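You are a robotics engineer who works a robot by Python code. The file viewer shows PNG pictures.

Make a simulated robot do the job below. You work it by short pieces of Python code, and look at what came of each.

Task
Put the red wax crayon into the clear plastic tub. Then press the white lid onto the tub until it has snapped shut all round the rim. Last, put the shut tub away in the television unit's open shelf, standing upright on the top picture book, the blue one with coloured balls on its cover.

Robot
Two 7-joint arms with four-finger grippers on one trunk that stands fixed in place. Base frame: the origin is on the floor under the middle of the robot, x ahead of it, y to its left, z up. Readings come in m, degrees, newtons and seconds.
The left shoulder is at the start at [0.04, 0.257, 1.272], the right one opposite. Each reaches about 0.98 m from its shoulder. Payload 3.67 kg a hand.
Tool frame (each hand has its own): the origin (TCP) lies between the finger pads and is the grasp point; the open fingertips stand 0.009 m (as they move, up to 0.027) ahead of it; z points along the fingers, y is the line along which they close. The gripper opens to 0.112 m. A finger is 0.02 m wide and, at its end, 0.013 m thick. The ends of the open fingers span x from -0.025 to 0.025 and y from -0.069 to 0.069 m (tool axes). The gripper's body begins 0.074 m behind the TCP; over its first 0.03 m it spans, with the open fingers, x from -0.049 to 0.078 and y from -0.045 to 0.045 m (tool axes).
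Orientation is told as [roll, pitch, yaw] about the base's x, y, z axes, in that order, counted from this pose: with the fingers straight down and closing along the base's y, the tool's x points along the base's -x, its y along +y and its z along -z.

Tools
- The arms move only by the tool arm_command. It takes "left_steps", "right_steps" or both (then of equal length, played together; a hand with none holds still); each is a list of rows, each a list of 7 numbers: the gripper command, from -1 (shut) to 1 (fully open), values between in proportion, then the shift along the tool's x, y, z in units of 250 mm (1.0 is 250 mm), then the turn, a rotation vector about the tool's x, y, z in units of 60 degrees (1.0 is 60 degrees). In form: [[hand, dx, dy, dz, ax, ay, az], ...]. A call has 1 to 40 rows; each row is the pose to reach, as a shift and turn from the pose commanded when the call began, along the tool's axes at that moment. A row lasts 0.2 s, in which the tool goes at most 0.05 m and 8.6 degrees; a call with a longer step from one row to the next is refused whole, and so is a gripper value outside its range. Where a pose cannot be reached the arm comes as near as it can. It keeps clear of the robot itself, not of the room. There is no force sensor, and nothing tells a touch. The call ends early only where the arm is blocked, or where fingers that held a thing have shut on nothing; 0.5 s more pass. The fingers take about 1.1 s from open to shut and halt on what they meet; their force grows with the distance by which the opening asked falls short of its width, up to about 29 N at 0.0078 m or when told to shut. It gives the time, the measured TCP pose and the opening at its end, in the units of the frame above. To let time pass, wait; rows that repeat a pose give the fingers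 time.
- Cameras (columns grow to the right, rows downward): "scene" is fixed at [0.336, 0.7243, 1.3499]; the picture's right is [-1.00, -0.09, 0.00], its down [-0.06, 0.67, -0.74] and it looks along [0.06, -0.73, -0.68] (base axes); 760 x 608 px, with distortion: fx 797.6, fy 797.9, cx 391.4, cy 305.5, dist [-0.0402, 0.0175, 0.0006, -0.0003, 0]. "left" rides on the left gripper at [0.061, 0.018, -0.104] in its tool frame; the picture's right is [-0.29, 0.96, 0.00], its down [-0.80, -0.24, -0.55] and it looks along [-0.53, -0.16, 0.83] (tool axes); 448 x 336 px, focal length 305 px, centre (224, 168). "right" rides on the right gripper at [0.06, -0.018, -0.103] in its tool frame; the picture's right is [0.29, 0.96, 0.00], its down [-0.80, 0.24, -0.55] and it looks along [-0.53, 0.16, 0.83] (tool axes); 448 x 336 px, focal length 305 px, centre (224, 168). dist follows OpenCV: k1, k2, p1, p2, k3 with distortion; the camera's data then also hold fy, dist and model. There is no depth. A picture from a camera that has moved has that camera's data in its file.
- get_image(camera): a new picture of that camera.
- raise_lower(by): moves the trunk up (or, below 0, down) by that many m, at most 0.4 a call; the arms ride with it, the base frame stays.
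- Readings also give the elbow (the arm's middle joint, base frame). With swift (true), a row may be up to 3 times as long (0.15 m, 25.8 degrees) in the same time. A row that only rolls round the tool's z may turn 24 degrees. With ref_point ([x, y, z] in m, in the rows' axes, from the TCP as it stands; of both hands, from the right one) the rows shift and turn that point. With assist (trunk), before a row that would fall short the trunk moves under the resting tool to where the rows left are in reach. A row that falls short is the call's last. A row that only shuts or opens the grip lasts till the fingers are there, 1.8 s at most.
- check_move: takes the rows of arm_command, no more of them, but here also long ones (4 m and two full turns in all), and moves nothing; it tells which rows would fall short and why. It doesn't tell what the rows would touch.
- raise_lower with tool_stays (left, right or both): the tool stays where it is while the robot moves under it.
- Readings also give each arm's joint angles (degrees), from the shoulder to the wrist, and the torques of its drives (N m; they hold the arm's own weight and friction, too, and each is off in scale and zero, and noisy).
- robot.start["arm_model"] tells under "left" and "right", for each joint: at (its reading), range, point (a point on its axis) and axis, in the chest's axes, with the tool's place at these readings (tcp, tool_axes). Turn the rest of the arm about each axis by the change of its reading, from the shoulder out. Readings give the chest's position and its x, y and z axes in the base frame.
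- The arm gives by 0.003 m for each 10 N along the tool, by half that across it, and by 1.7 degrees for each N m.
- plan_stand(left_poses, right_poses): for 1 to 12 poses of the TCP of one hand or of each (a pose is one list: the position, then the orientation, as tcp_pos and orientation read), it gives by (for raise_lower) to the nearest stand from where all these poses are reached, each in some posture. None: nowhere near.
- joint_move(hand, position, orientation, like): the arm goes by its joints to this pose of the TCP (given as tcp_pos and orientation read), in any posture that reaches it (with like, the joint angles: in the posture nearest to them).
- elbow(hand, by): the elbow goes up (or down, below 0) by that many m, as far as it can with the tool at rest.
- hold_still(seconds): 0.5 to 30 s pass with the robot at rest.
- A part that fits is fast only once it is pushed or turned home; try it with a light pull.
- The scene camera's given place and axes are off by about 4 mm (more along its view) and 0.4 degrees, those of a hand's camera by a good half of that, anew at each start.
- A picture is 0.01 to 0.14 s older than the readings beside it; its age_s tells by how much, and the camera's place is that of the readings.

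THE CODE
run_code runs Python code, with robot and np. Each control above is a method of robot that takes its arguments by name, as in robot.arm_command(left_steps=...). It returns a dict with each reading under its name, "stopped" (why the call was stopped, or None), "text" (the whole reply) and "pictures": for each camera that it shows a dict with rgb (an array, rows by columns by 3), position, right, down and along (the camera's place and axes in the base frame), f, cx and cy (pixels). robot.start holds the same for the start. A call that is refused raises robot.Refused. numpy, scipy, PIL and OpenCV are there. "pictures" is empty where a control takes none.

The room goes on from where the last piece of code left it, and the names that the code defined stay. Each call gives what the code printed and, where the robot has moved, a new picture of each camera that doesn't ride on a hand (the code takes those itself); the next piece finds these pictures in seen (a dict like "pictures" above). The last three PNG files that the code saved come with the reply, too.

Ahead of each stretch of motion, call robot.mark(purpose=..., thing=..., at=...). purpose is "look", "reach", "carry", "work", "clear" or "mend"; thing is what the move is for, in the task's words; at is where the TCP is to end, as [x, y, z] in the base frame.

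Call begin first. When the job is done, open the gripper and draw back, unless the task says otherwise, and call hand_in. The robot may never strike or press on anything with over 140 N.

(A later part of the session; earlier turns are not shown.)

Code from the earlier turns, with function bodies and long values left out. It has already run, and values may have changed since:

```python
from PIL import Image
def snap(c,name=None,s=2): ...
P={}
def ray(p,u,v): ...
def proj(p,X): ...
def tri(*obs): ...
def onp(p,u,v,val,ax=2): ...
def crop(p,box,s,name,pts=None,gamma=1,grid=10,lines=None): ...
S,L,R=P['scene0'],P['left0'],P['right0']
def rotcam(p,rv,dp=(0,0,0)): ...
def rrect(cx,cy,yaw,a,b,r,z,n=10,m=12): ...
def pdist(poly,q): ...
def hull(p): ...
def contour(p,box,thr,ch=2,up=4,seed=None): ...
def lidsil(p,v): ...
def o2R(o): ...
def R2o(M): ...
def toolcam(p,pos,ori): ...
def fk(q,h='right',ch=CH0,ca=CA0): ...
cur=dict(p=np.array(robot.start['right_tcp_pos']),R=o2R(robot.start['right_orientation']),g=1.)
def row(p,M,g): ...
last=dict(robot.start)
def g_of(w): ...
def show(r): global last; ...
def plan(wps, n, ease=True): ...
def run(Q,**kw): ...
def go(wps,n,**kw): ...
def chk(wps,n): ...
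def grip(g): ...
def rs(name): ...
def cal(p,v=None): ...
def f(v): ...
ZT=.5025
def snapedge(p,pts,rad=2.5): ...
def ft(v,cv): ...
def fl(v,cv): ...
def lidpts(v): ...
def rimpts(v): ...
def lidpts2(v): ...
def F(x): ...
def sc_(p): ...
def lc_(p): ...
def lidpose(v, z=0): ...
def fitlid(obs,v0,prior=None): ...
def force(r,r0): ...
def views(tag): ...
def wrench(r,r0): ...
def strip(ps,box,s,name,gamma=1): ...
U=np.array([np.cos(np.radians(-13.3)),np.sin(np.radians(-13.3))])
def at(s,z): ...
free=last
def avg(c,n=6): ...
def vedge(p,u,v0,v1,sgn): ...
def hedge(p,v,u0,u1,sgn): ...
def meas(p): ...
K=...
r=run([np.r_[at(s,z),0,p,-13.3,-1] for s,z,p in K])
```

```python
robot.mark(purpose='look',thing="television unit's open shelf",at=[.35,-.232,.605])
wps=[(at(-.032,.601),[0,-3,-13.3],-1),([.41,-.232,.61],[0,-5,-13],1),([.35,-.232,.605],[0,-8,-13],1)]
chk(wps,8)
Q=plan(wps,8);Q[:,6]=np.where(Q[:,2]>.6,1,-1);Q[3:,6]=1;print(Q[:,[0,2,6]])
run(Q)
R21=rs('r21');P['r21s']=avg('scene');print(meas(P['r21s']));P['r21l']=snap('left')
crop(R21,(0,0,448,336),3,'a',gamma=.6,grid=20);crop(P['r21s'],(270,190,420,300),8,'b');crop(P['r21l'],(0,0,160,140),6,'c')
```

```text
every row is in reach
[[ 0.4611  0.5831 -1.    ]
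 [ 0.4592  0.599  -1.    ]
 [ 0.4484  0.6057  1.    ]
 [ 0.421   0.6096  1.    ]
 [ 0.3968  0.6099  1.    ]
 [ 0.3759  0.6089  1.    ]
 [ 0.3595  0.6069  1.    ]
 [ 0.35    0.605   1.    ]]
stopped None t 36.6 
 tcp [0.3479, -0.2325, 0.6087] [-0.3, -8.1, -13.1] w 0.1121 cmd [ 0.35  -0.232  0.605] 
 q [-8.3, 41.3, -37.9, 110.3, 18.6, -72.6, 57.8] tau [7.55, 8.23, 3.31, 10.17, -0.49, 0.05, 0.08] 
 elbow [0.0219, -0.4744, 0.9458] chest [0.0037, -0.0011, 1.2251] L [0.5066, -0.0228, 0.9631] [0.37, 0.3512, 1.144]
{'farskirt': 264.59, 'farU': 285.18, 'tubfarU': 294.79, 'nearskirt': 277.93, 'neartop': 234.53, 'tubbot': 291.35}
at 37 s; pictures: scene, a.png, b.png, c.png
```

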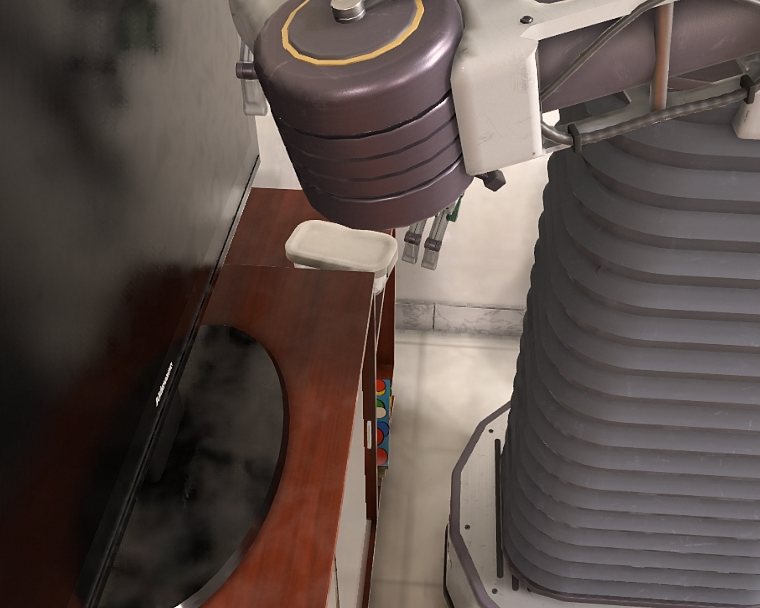

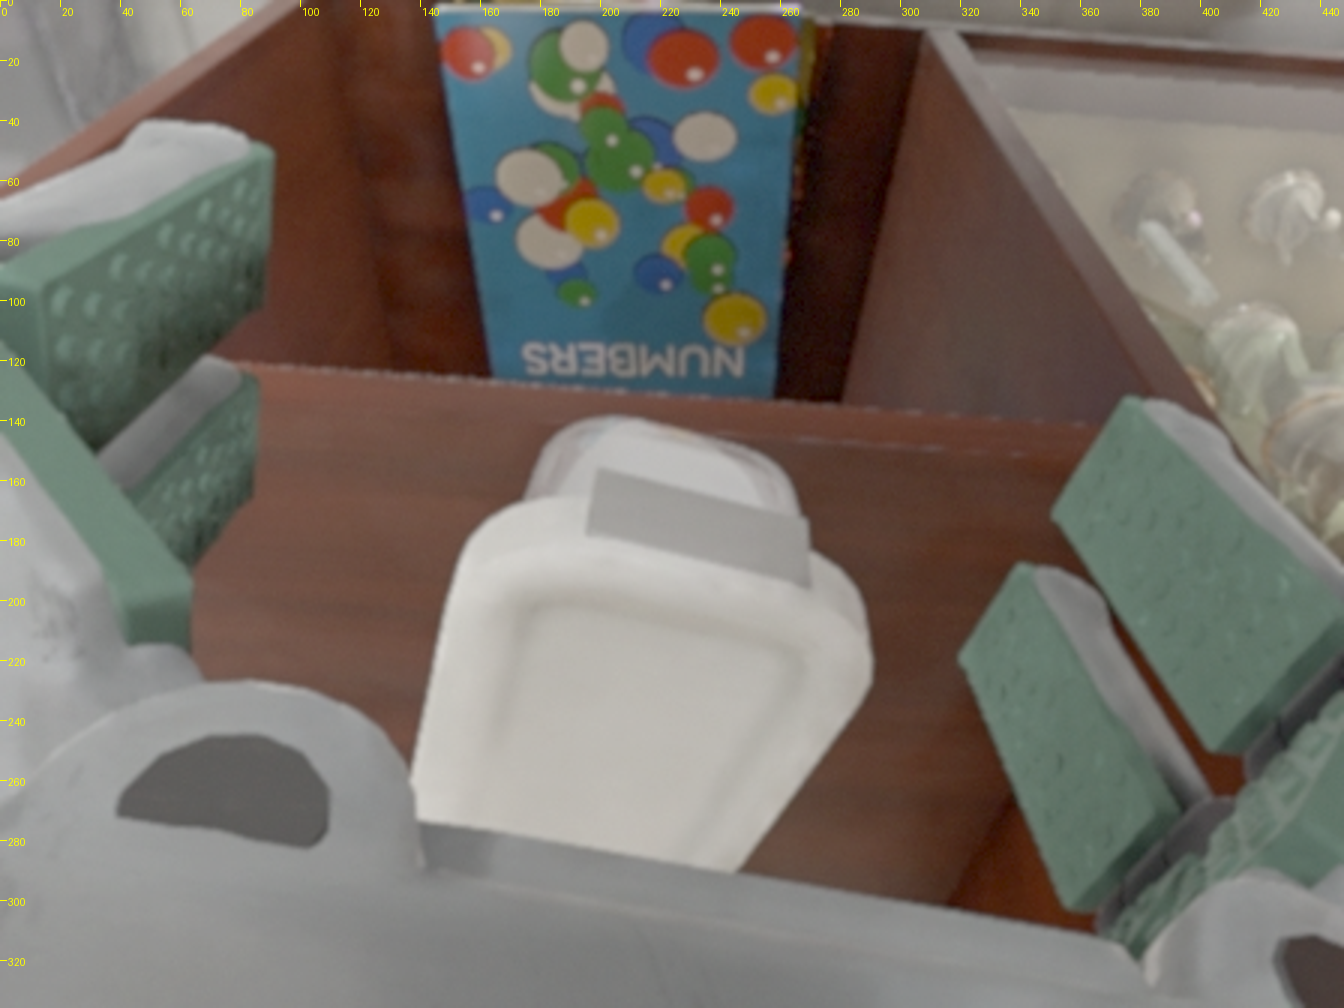

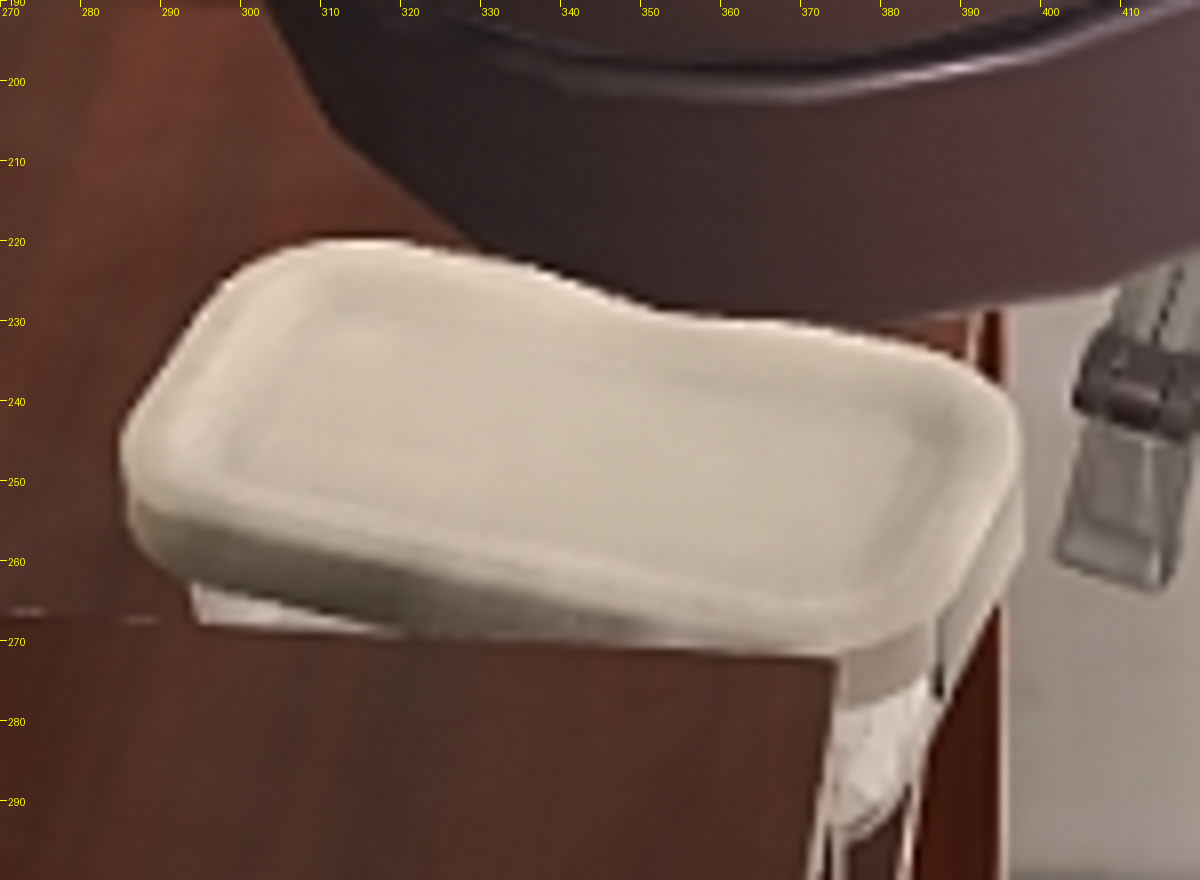

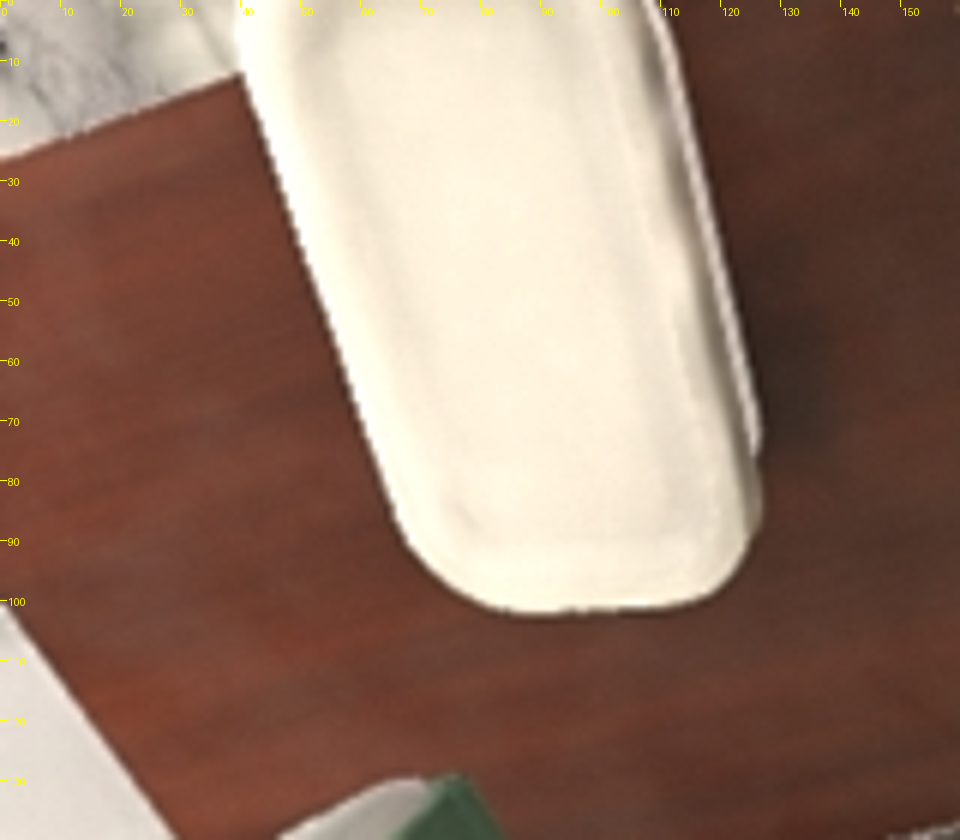

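```python
c=cal(R21)
print(tri((c,145.5,4),(sc_(S),389.8,379.3)),tri((c,267.5,4),(sc_(S),388,466),(cal(R),362.5,14.5)))
for u,v in((145.5,4),(267.5,4),(164.5,125),(258.5,132)):print('book',onp(c,u,v,.09))
print('under edge',onp(c,280,134.5,.421,0),onp(c,100,121,.421,0),'top edge',onp(c,280,146,.421,0))
print('walls',onp(c,308,10,.421,0),onp(c,381,130,.421,0),onp(c,100,0,.421,0),onp(c,50,38,.421,0))
e=np.array([[138,255],[145,222],[152,191],[158,176],[170,167.5],[290,212],[288,231],[268,260],[250,285]])
v21=fitlid([(c,snapedge(R21,e))],np.r_[.489,-.2455,.568,0,0,-13.3],[.01,.01,.003,.5,.5,3])
crop(c,(120,120,310,300),6,'a',np.r_[lidpose(v21),lidpose(v21,-.0146),rrect(*v21[:2],v21[5],.144,.072,.022,ZT)],gamma=.8)
for u,v in((199,155.5),(269,172.5),(195.5,177),(270,195)):
    o,d=ray(c,u,v);t=((np.r_[v21[:2]]-.087*U-o[:2])@U)/(d[:2]@U);print('flap',o+t*d)
```

```text
(array([ 0.4238, -0.3892,  0.1005]), [[-0.1, 0.4], [0.3, 0.2]]) (array([ 0.409 , -0.1724,  0.0969]), [[-0.8, -0.1], [0.2, 0.3], [0.4, 0.3]])
book [ 0.4259 -0.3917  0.09  ]
book [ 0.4106 -0.1702  0.09  ]
book [ 0.688  -0.3753  0.09  ]
book [ 0.6888 -0.1489  0.09  ]
under edge [ 0.421  -0.1848  0.4824] [ 0.421  -0.3401  0.4815] top edge [ 0.421  -0.1864  0.4989]
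walls [ 0.421  -0.0903  0.0663] [ 0.421  -0.0904  0.4638] [ 0.421  -0.4683  0.1058] [ 0.421  -0.4662  0.3015]
[  0.488   -0.2443   0.5683   0.0346  -0.1074 -13.3324] sd [0.0005 0.0003 0.0006 0.4316 0.4312 0.3478] res 0.1
flap [ 0.3977 -0.2485  0.5468]
flap [ 0.4089 -0.2008  0.546 ]
flap [ 0.3976 -0.2486  0.5673]
flap [ 0.4087 -0.2018  0.5673]
at 37 s; pictures: a.png
```

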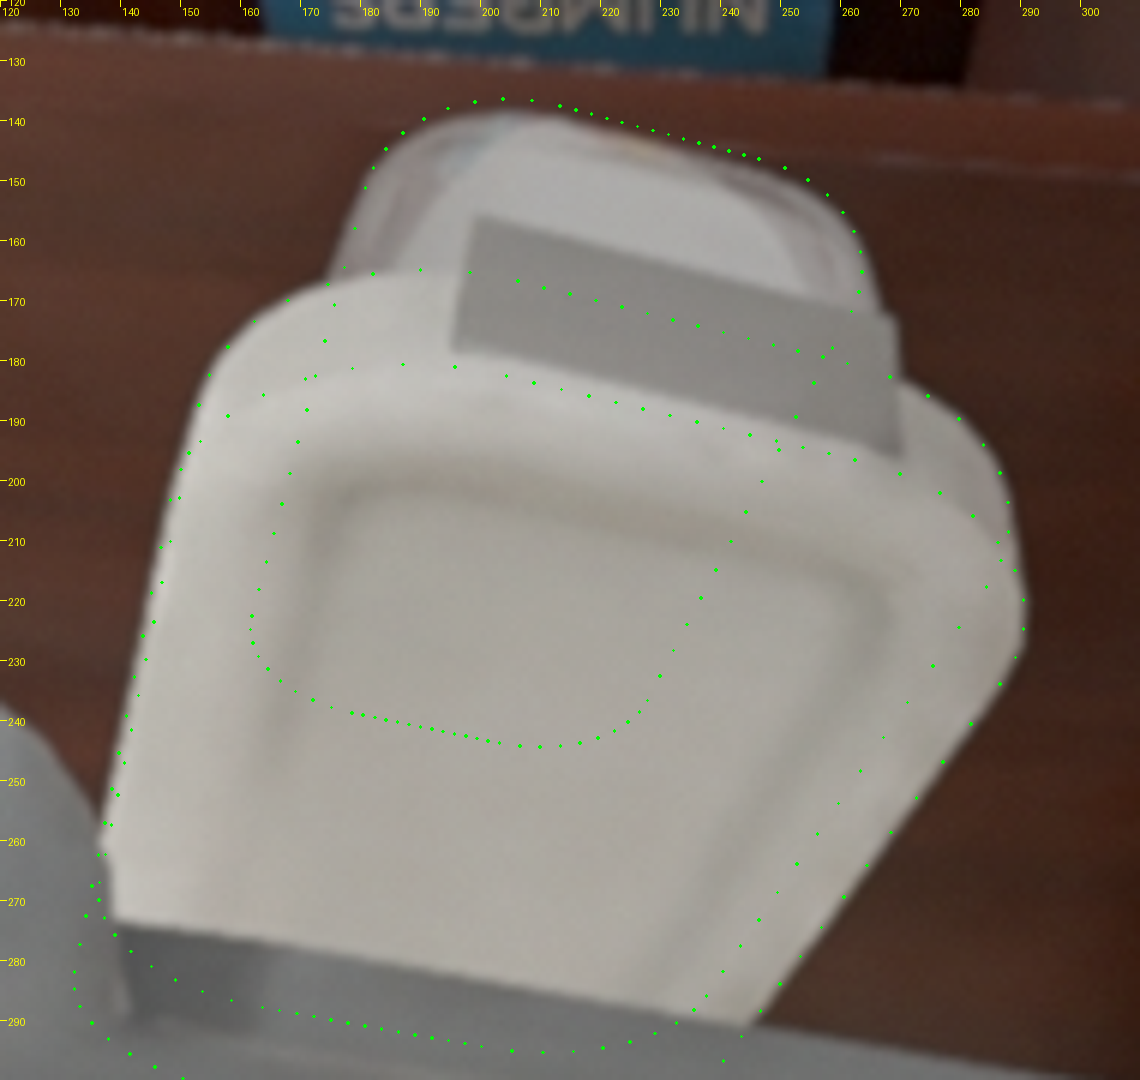

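```python
C0=np.array([.4885,-.2448])
robot.mark(purpose='reach',thing='shut tub',at=at(-.004,.555).tolist())
wps=[(at(-.075,.612),[0,-24,-13.3],1),(at(-.030,.596),[0,-33,-13.3],1),(at(-.003,.5525),[0,-33,-13.3],1)]
chk(wps,12)
go(wps,12)
R22,_,_=views('r22')
```

```text
every row is in reach
stopped None t 39.4 
 tcp [0.4842, -0.2444, 0.5548] [-0.2, -33.3, -13.1] w 0.1121 cmd [ 0.4856 -0.2441  0.5525] 
 q [-0.4, 30.7, -40.8, 88.7, -8.7, -50.7, 66.3] tau [10.49, 6.89, 3.47, 10.84, -0.96, 0.18, 0.12] 
 elbow [0.0627, -0.4168, 0.9149] chest [0.0056, -0.0022, 1.2248] L [0.5065, -0.0226, 0.9631] [0.37, 0.3512, 1.144]
at 39 s; pictures: scene, a.png, b.png, c.png
```

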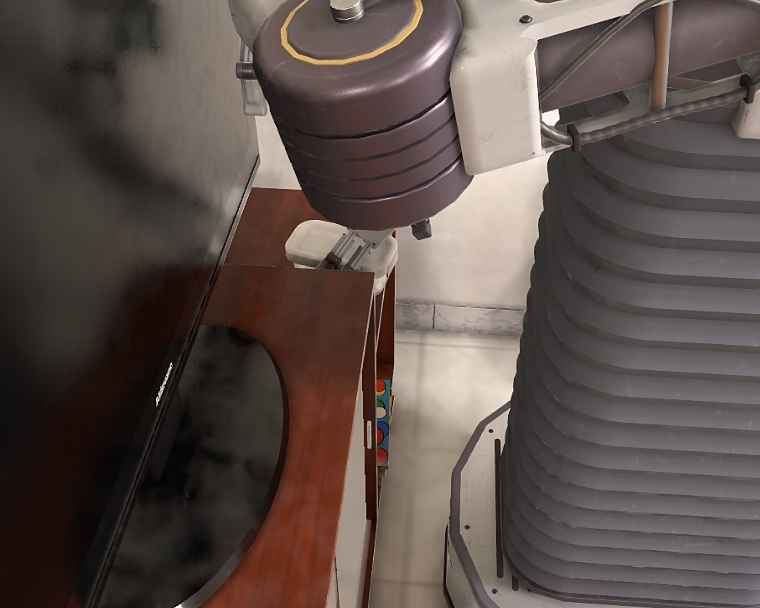

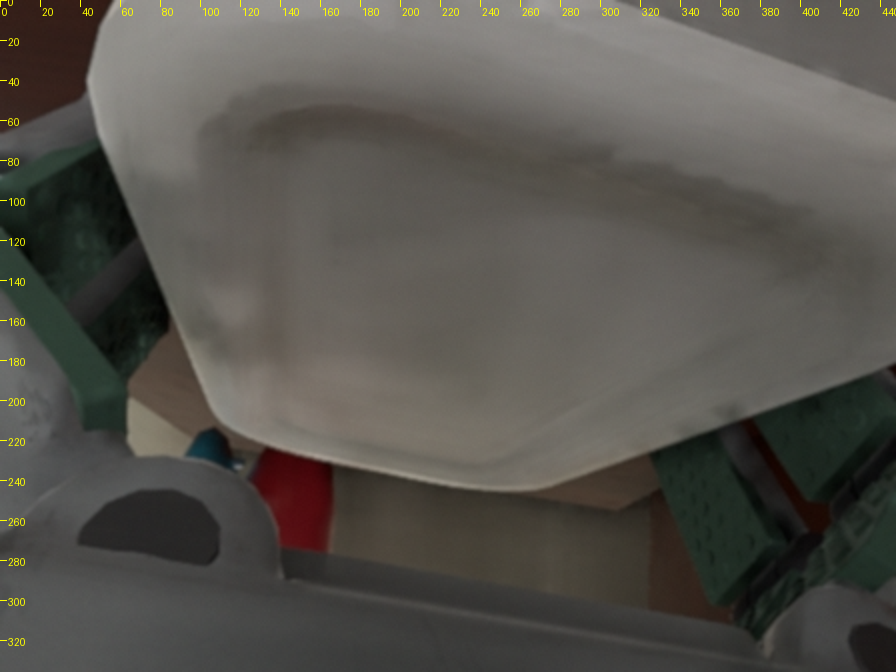

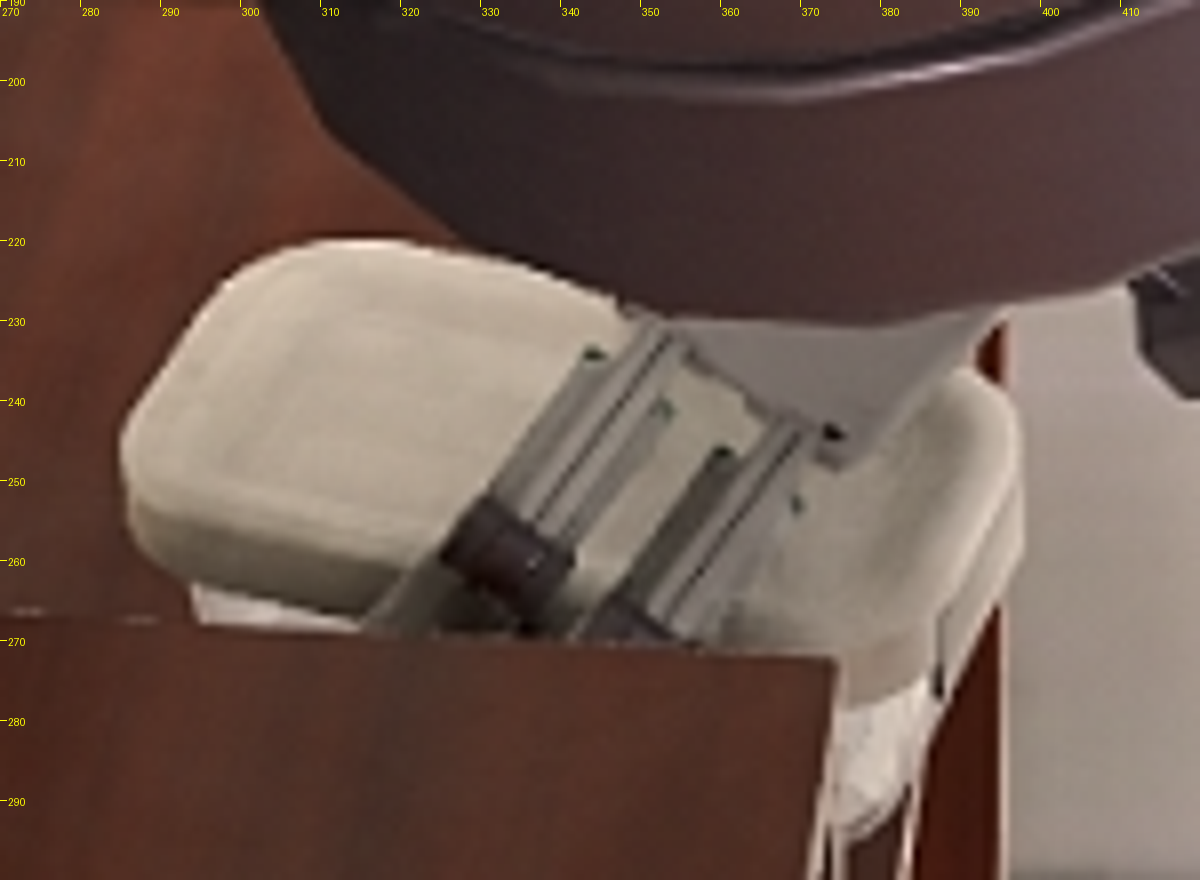

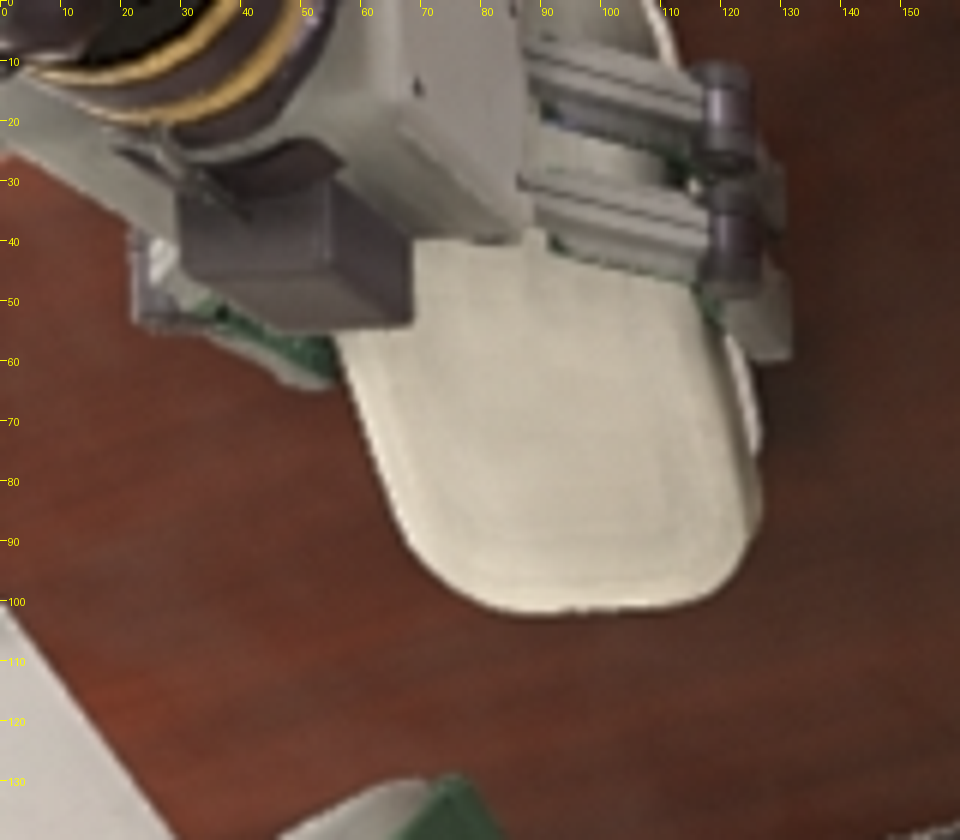

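```python
o=[0,-33,-13.3];g=g_of(.086)
run([np.r_[at(-.003,.554),o,g_of(.104)],np.r_[at(-.003,.554),o,g]])
R23=rs('r23');G=last;P['r23s']=avg('scene');print(meas(P['r23s']))
if .094<last['right_grip_width']<.101:
    robot.mark(purpose='work',thing='white lid',at=at(-.003,.576).tolist())
    go([(at(-.003,.575),o,g)],4)
R24,_,_=views('r24')
```

```text
stopped None t 40.1 
 tcp [0.4844, -0.2444, 0.5555] [-0.1, -33.2, -13.1] w 0.0975 cmd [ 0.4856 -0.2441  0.554 ] 
 q [-0.5, 30.9, -40.7, 89.1, -8.5, -50.8, 66.2] tau [11.32, 7.59, 3.72, 11.04, -1.1, 0.31, 0.16] 
 elbow [0.0601, -0.4181, 0.915] chest [0.0055, -0.0022, 1.2248] L [0.5066, -0.0226, 0.963] [0.37, 0.3512, 1.144]
{'farskirt': 264.46, 'farU': 285.13, 'tubfarU': 294.77, 'nearskirt': 277.76, 'neartop': 234.85, 'tubbot': 291.53}
stopped None t 41.4 
 tcp [0.4842, -0.244, 0.5767] [-0.1, -33.2, -13.1] w 0.0975 cmd [ 0.4856 -0.2441  0.575 ] 
 q [-1.1, 32.5, -39.9, 93.2, -7.0, -53.4, 65.2] tau [11.61, 7.57, 3.83, 11.32, -0.88, 0.52, 0.21] 
 elbow [0.0586, -0.4283, 0.9152] chest [0.0057, -0.0022, 1.2248] L [0.5066, -0.0226, 0.963] [0.37, 0.3512, 1.144]
at 41 s; pictures: scene, a.png, b.png, c.png
```

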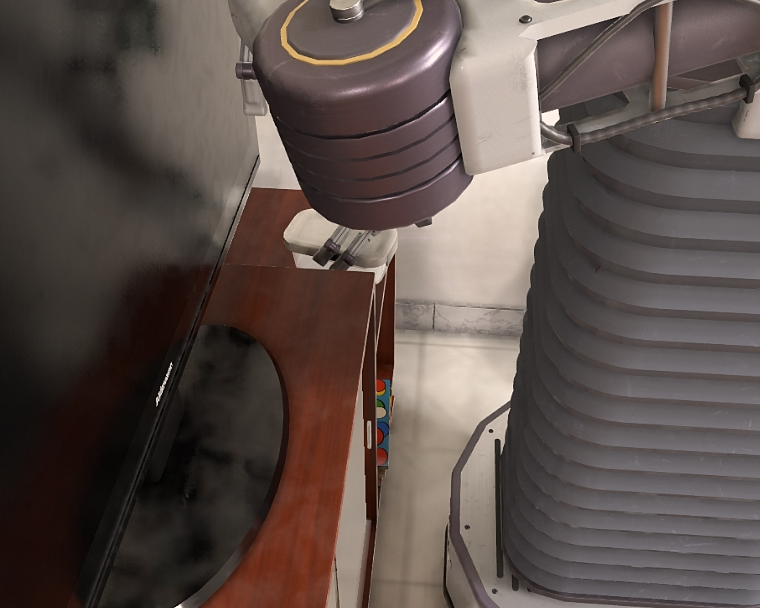

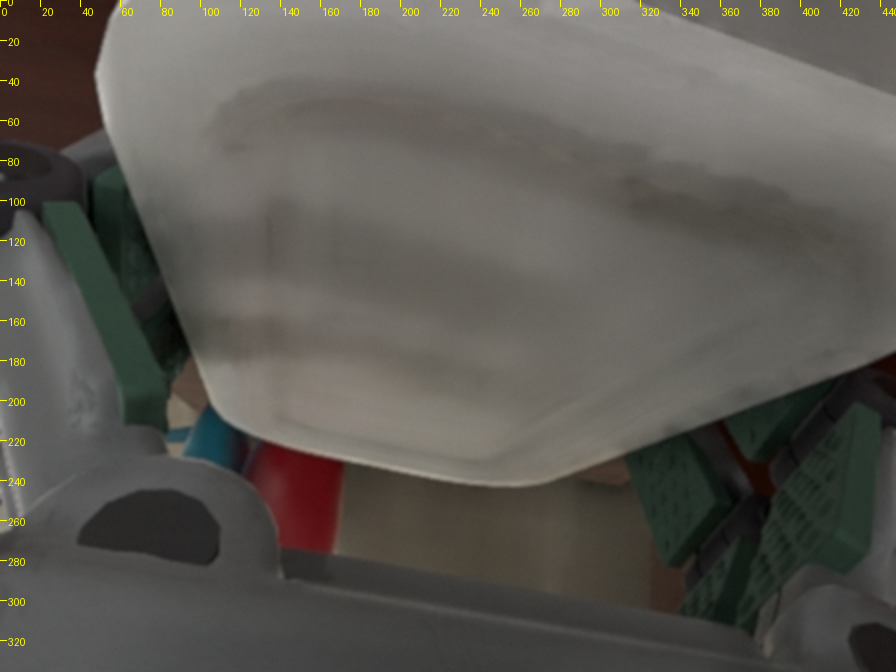

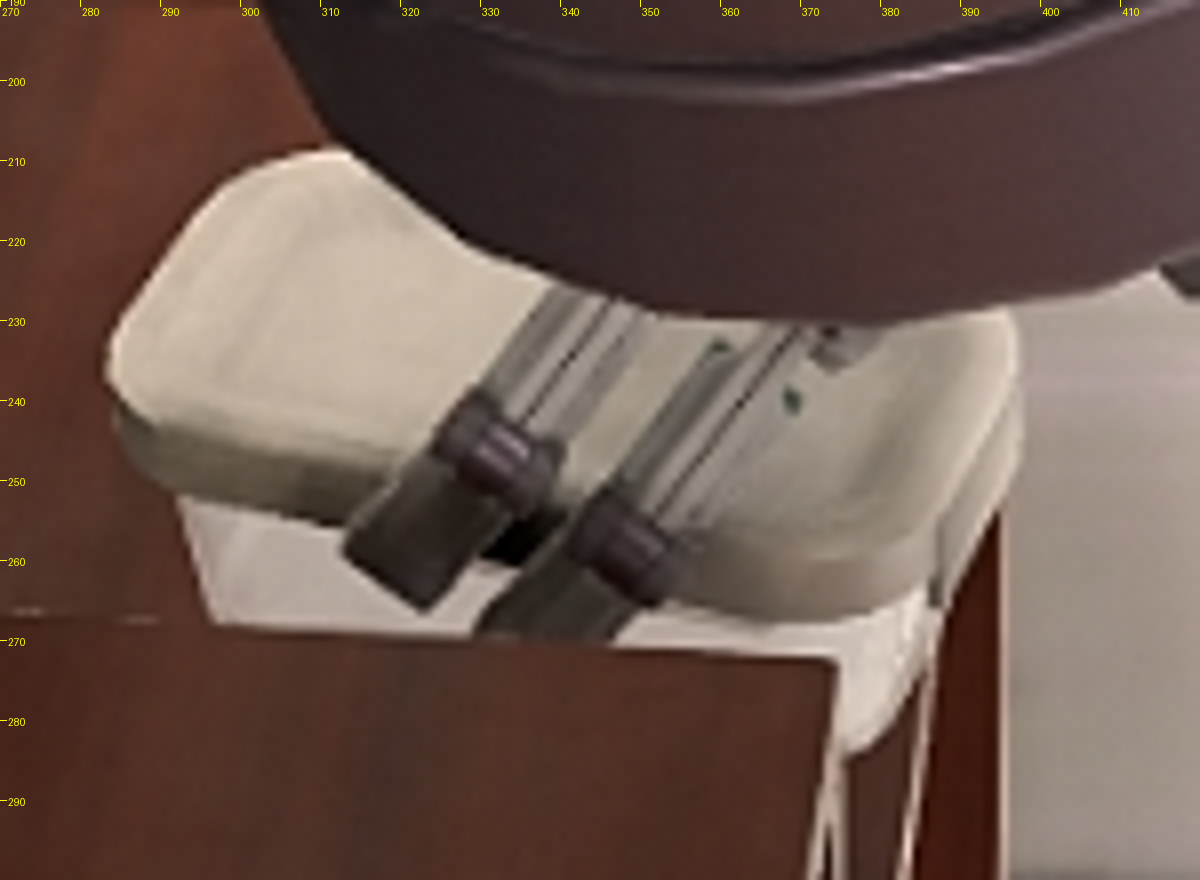

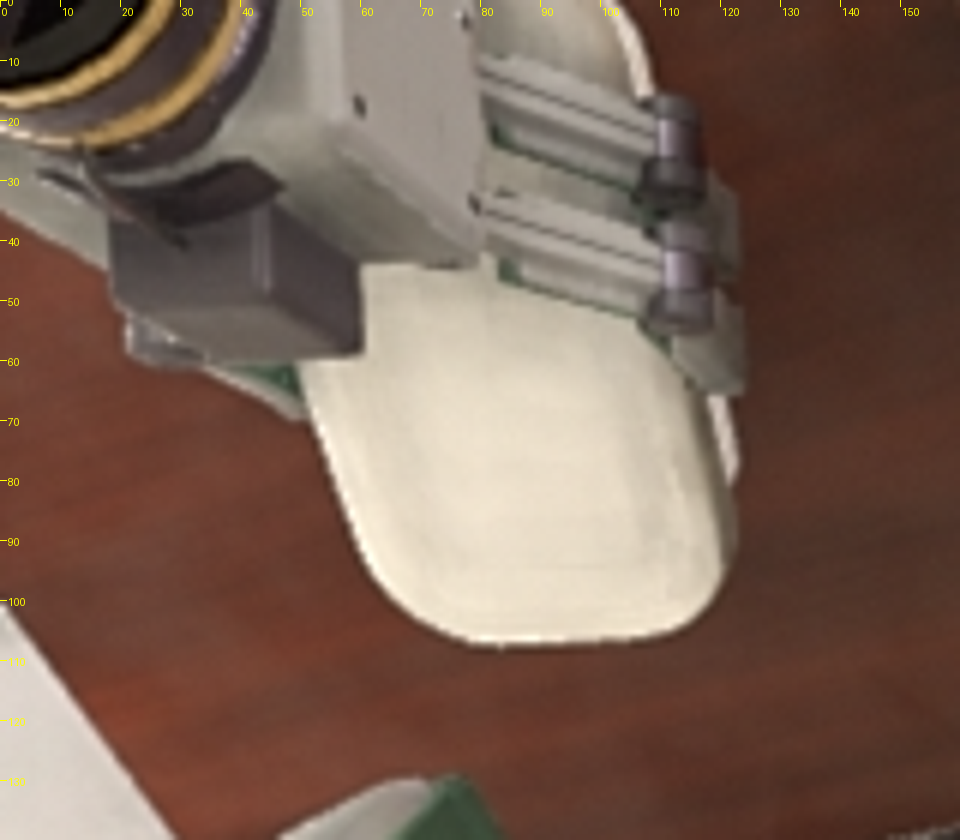

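```python
robot.mark(purpose='carry',thing='shut tub',at=[.528,-.274,.150])
g=cur['g']
wps=[([.40,-.272,.578],[0,-33,-8],g),([.312,-.30,.570],[0,-33,-2],g),([.303,-.305,.52],[0,-33,0],g),([.305,-.305,.455],[0,-33,1],g)]
Q=plan(wps,14);print(Q[:,:3])
t=np.arange(1,15)/14;s=3*t*t-2*t**3
lrows=[[1.,.02*k/.25,0,-.09*k/.25,0,0,0] for k in map(float,s)]
c=robot.check_move(right_steps=[row(k[:3],o2R(k[3:6]),k[6]) for k in Q],left_steps=lrows);print(c['text'])
if 'every row' in c['text'] and 'short' not in c['text']:
    r=run(Q,left_steps=lrows);print(r['left_joint angles'],r['trunk travel left (down, up)'])
    R25=rs('r25');snap('left')
```

```text
[[ 0.4766 -0.2471  0.5758]
 [ 0.4624 -0.2517  0.5767]
 [ 0.4438 -0.2578  0.5775]
 [ 0.4218 -0.265   0.5779]
 [ 0.3971 -0.2729  0.578 ]
 [ 0.3663 -0.2824  0.5771]
 [ 0.3344 -0.2922  0.5747]
 [ 0.3136 -0.2993  0.5708]
 [ 0.3062 -0.3031  0.553 ]
 [ 0.303  -0.305   0.5221]
 [ 0.3031 -0.305   0.499 ]
 [ 0.3035 -0.305   0.4795]
 [ 0.3042 -0.305   0.4645]
 [ 0.305  -0.305   0.455 ]]
every row is in reach
stopped None t 45.4 
 tcp [0.3044, -0.3064, 0.4557] [0.2, -33.3, 1.1] w 0.0975 cmd [ 0.305 -0.305  0.455] 
 q [-19.9, 38.0, -39.0, 83.9, -30.0, -25.3, 77.6] tau [3.13, 10.63, 1.93, 8.51, -0.71, 0.22, 0.18] 
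 elbow [-0.0357, -0.458, 0.9439] chest [0.0045, -0.0016, 1.2268] L [0.4856, -0.023, 1.0551] [0.382, 0.359, 1.1977]
[83.7, 21.6, -76.6, 101.8, 86.3, -102.0, 79.2] [-0.347, 0.166]
at 45 s; pictures: scene, right.png, left.png
```

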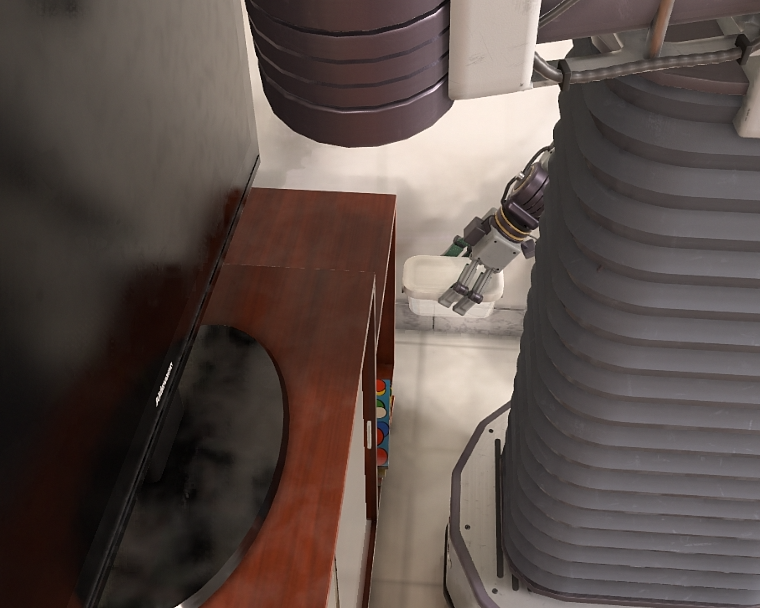

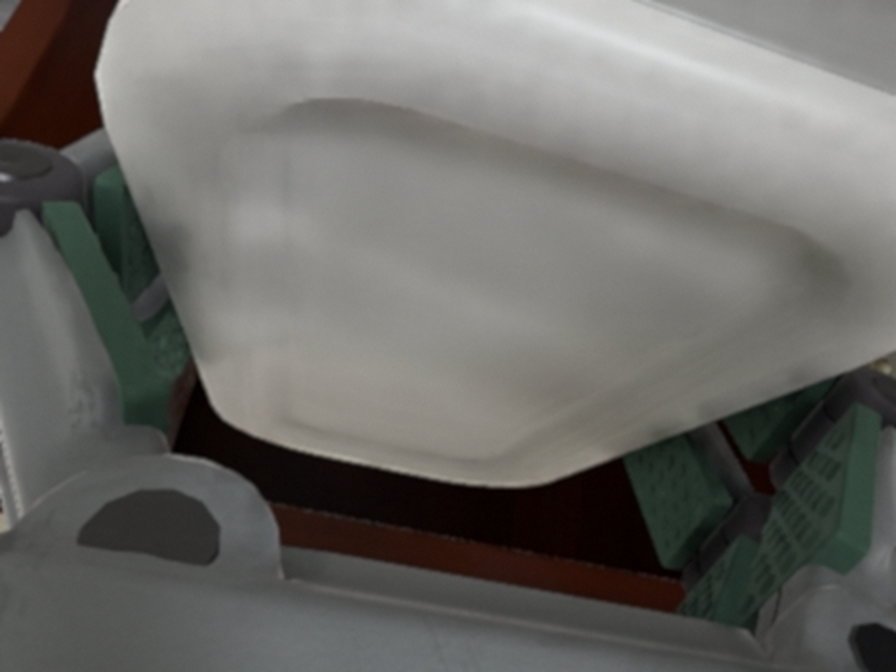

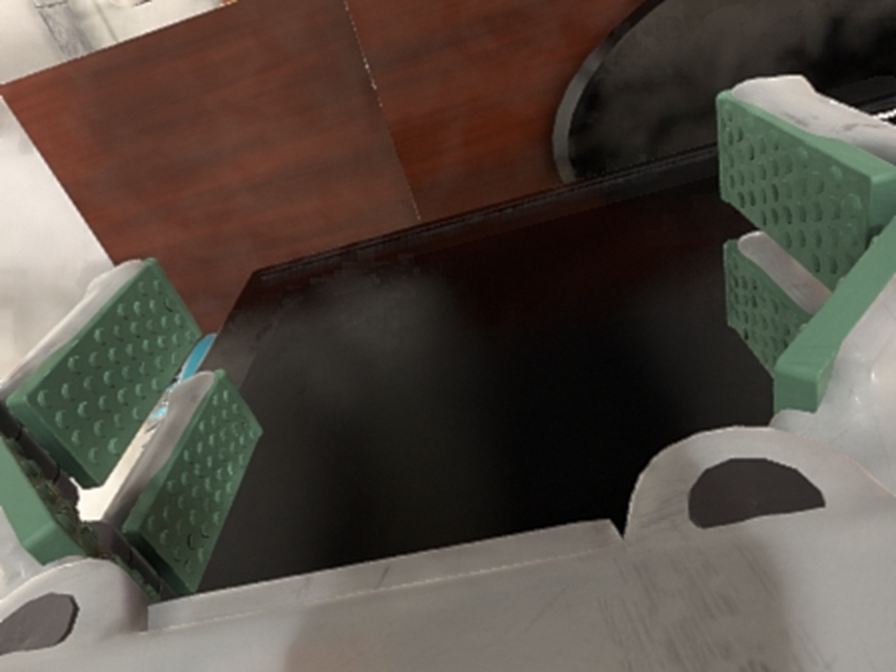

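```python
s=sc_(avg('scene'))
crop(s,(430,380,560,608),5,'a',grid=20)
crop(s,(390,220,540,330),8,'b',gamma=1.5)
for z in(.15,.2,.245):print(z,[onp(s,u,v,z)[:2].round(3).tolist() for u,v in((512,400),(480,421),(452,472),(448,538),(462,580),(476,607))])
print('board',tri((sc_(S),375,272),(cal(R21),400,150))[0] if 0 else [onp(s,375,272,y,1) for y in(-.09,)])
```

```text
0.15 [[0.177, -0.312], [0.24, -0.254], [0.29, -0.132], [0.293, 0.003], [0.268, 0.078], [0.245, 0.122]]
0.2 [[0.184, -0.268], [0.244, -0.213], [0.292, -0.096], [0.294, 0.033], [0.27, 0.105], [0.248, 0.147]]
0.245 [[0.19, -0.229], [0.247, -0.176], [0.293, -0.064], [0.296, 0.06], [0.273, 0.129], [0.252, 0.17]]
board [array([ 0.4202, -0.09  ,  0.6488])]
at 45 s; pictures: a.png, b.png
```

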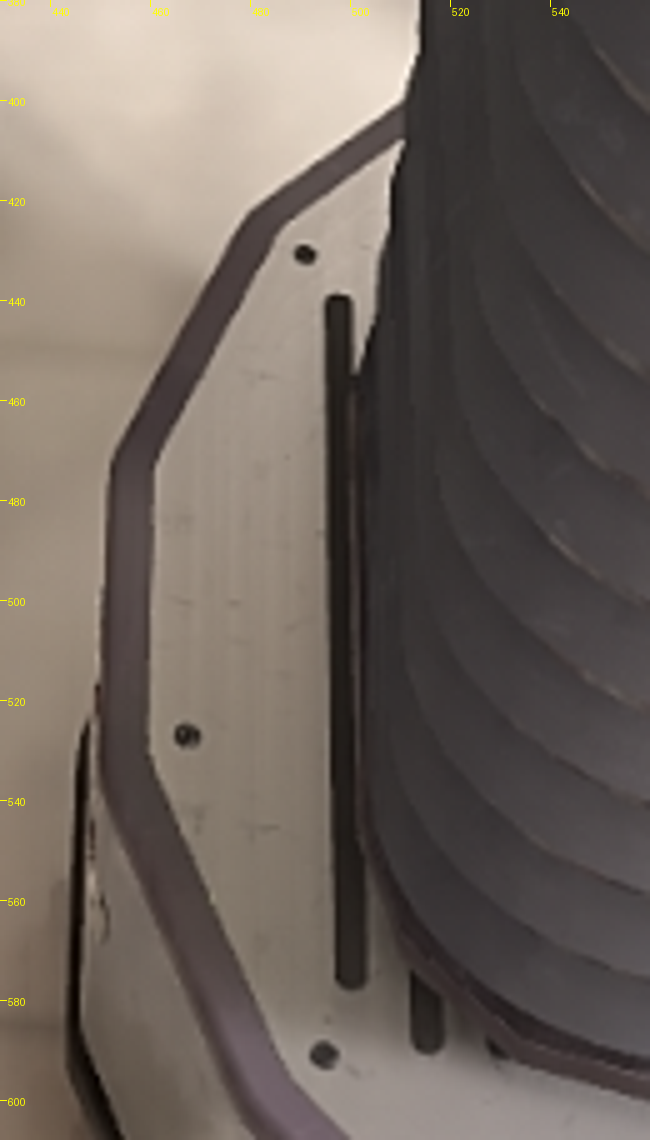

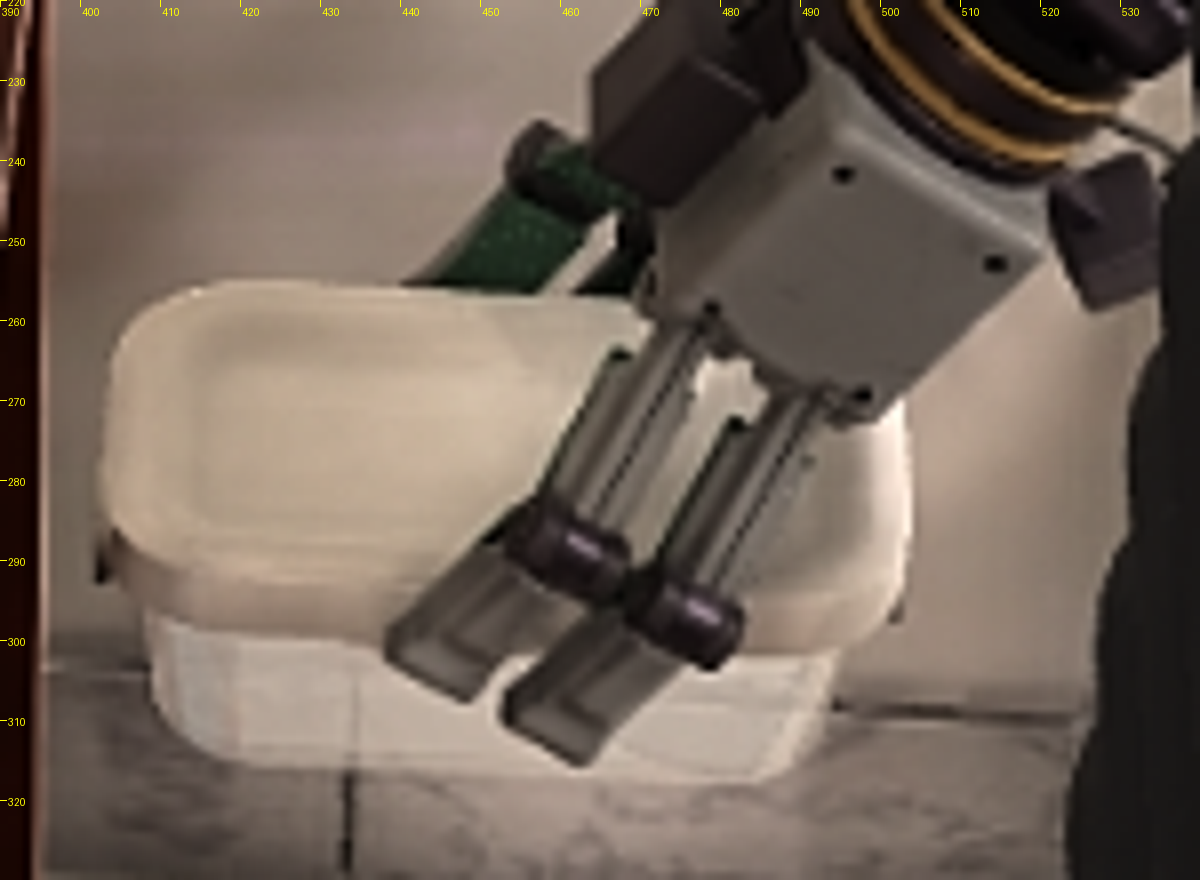

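```python
Tl=lambda W:(W-R23['tcp'])@o2R(R23['ori'])
N=np.array([-U[1],U[0]])
M0=np.r_[lidpose(v21)[::2],lidpose(v21,-.0146)[::2],rrect(*v21[:2],v21[5],.142,.071,.022,ZT)[::2],[np.r_[v21[:2]+a*U+.0245*N,.5465] for a in(-.087,.087)]]
MT=Tl(M0);W=MT@o2R(R25['ori']).T+R25['tcp'];print(proj(s,W[-2:]))
crop(s,(390,240,520,330),10,'b',W,gamma=1.5)
r=robot.raise_lower(by=-.28);cur['p']=cur['p']+[0,0,-.28];show(r)
R26=rs('r26')
wps=[([.41,-.287,.172],[0,-33,3],cur['g']),([.526,-.274,.166],[0,-33,4],cur['g'])]
chk(wps+[([.526,-.274,.14],[0,-33,4],cur['g'])],12)
```

```text
[[505.4941 296.5018]
 [402.3774 291.6096]]
stopped None t 49.3 
 tcp [0.3041, -0.305, 0.1776] [0.2, -33.3, 1.1] w 0.0975 cmd [ 0.305 -0.305  0.175] 
 q [-19.5, 38.7, -40.0, 84.3, -30.1, -25.7, 78.7] tau [3.51, 10.35, 1.35, 8.24, -0.54, 0.13, 0.09] 
 elbow [-0.0314, -0.4592, 0.6678] chest [0.0035, -0.0021, 0.9456] L [0.4868, -0.0231, 0.7749] [0.3755, 0.3537, 0.9174]
every row is in reach
at 49 s; pictures: scene, b.png, right.png
```

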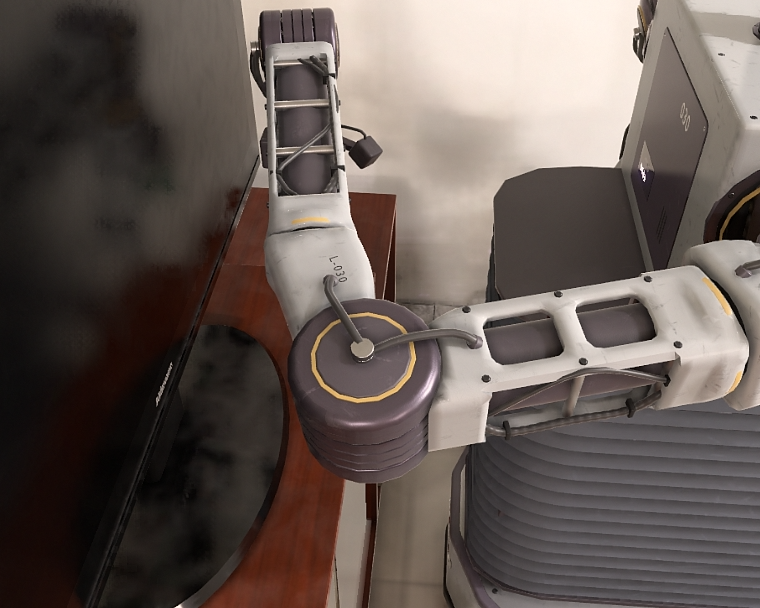

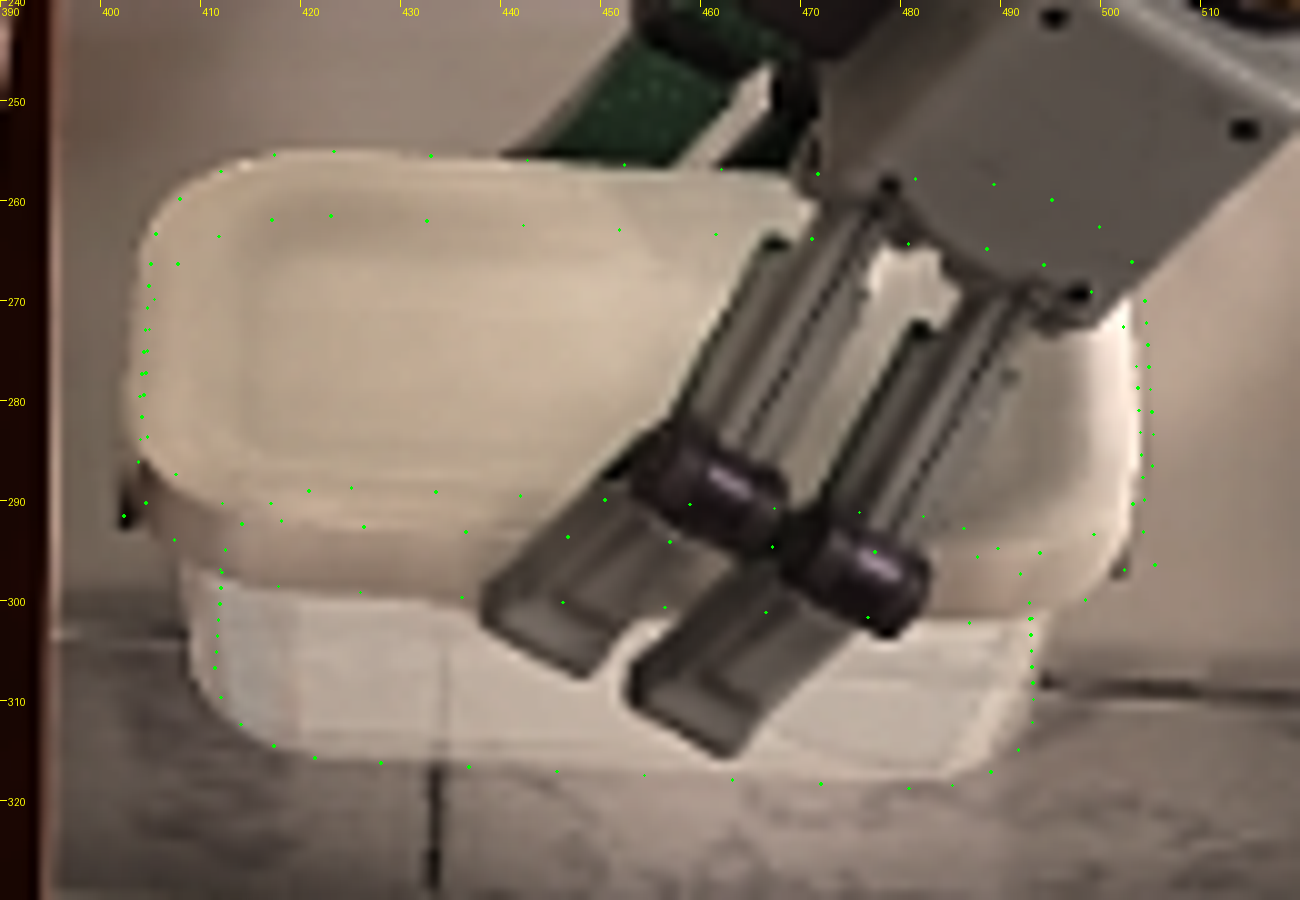

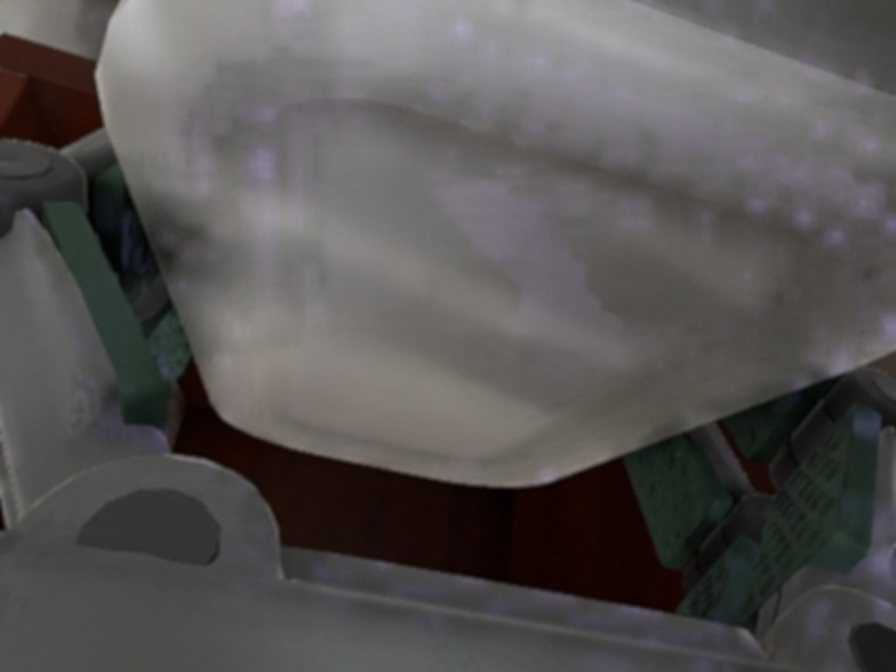

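```python
def nn(p,box,k): return np.array(Image.fromarray(p['rgb']).crop(box).resize(((box[2]-box[0])*k,(box[3]-box[1])*k),Image.NEAREST))
Image.fromarray(np.hstack([nn(s,(396,268,416,308),22),nn(s,(490,272,510,312),22)])).save('a.png')
print(np.arange(398,409));print(s['rgb'][276:296,398:409,1])
print(np.arange(497,508));print(s['rgb'][280:301,497:508,1])
lp=proj(s,Tl(lidpose(v21))@o2R(R25['ori']).T+R25['tcp']);print(lp[lp[:,0].argmin()],lp[lp[:,0].argmax()])
```

```text
[398 399 400 401 402 403 404 405 406 407 408]
[[134 136 137 136 135 168 175 179 186 189 190]
 [134 137 137 134 148 172 175 182 189 189 191]
 [134 137 136 135 157 176 176 182 188 191 193]
 [135 138 137 135 155 177 178 186 189 192 192]
 [135 138 137 135 153 172 180 186 190 193 192]
 [135 137 137 134 151 168 181 186 190 193 192]
 [134 136 136 133 148 168 181 184 189 192 190]
 [134 136 136 133 140 162 182 184 187 190 190]
 [133 136 136 128 130 153 187 186 189 192 194]
 [132 136 136 134 135 139 169 192 189 189 192]
 [132 134 137 131 124 127  91 173 191 188 188]
 [133 136 139 127 110 112  76 108 174 189 184]
 [134 135 138 122  92  96  86  95 124 168 180]
 [134 135 140 122  71  88  94 103 116 129 150]
 [133 135 141 124  48  76  96 107 122 128 132]
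 [134 134 140 124  34  59  95 108 123 131 134]
 [134 135 139 120  33  92 118 110 124 131 135]
 [134 135 138 142 136 143 142 118 125 131 134]
 [134 135 137 137 140 139 138 135 128 131 134]
 [135 135 137 136 137 137 138 135 131 128 136]]
[497 498 499 500 501 502 503 504 505 506 507]
[[171 185 210 226 233 240 232 182 186 186 186]
 [173 188 211 225 232 237 240 179 183 184 184]
 [172 185 209 221 229 233 242 176 180 181 180]
 [169 180 207 220 227 233 242 172 178 179 178]
 [170 178 204 217 225 232 244 168 175 176 176]
 [170 180 202 214 220 230 245 166 173 175 174]
 [171 183 200 210 216 230 243 165 171 173 172]
 [176 184 201 210 216 232 212 167 170 172 170]
 [183 195 204 210 218 235 193 166 170 170 169]
 [188 198 205 210 218 239 199 168 169 169 170]
 [196 202 208 213 220 240 176 168 169 169 169]
 [200 205 212 220 226 233 167 168 170 168 169]
 [202 208 211 218 224 234 168 168 168 167 168]
 [200 206 203 210 224 215 161 168 169 168 168]
 [195 199 202 210 225 178 164 169 167 167 168]
 [192 197 200 214 202 144 167 170 167 167 168]
 [192 194 202 213 145 125 170 172 168 167 168]
 [191 196 204 185 113 134 171 168 168 168 169]
 [192 197 187 170 173 175 170 169 169 168 168]
 [190 182 168 169 171 170 167 168 169 168 168]
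 [174 169 170 170 170 170 167 167 168 168 168]]
[404.0057 279.6479] [505.4026 284.5836]
at 49 s; pictures: a.png
```

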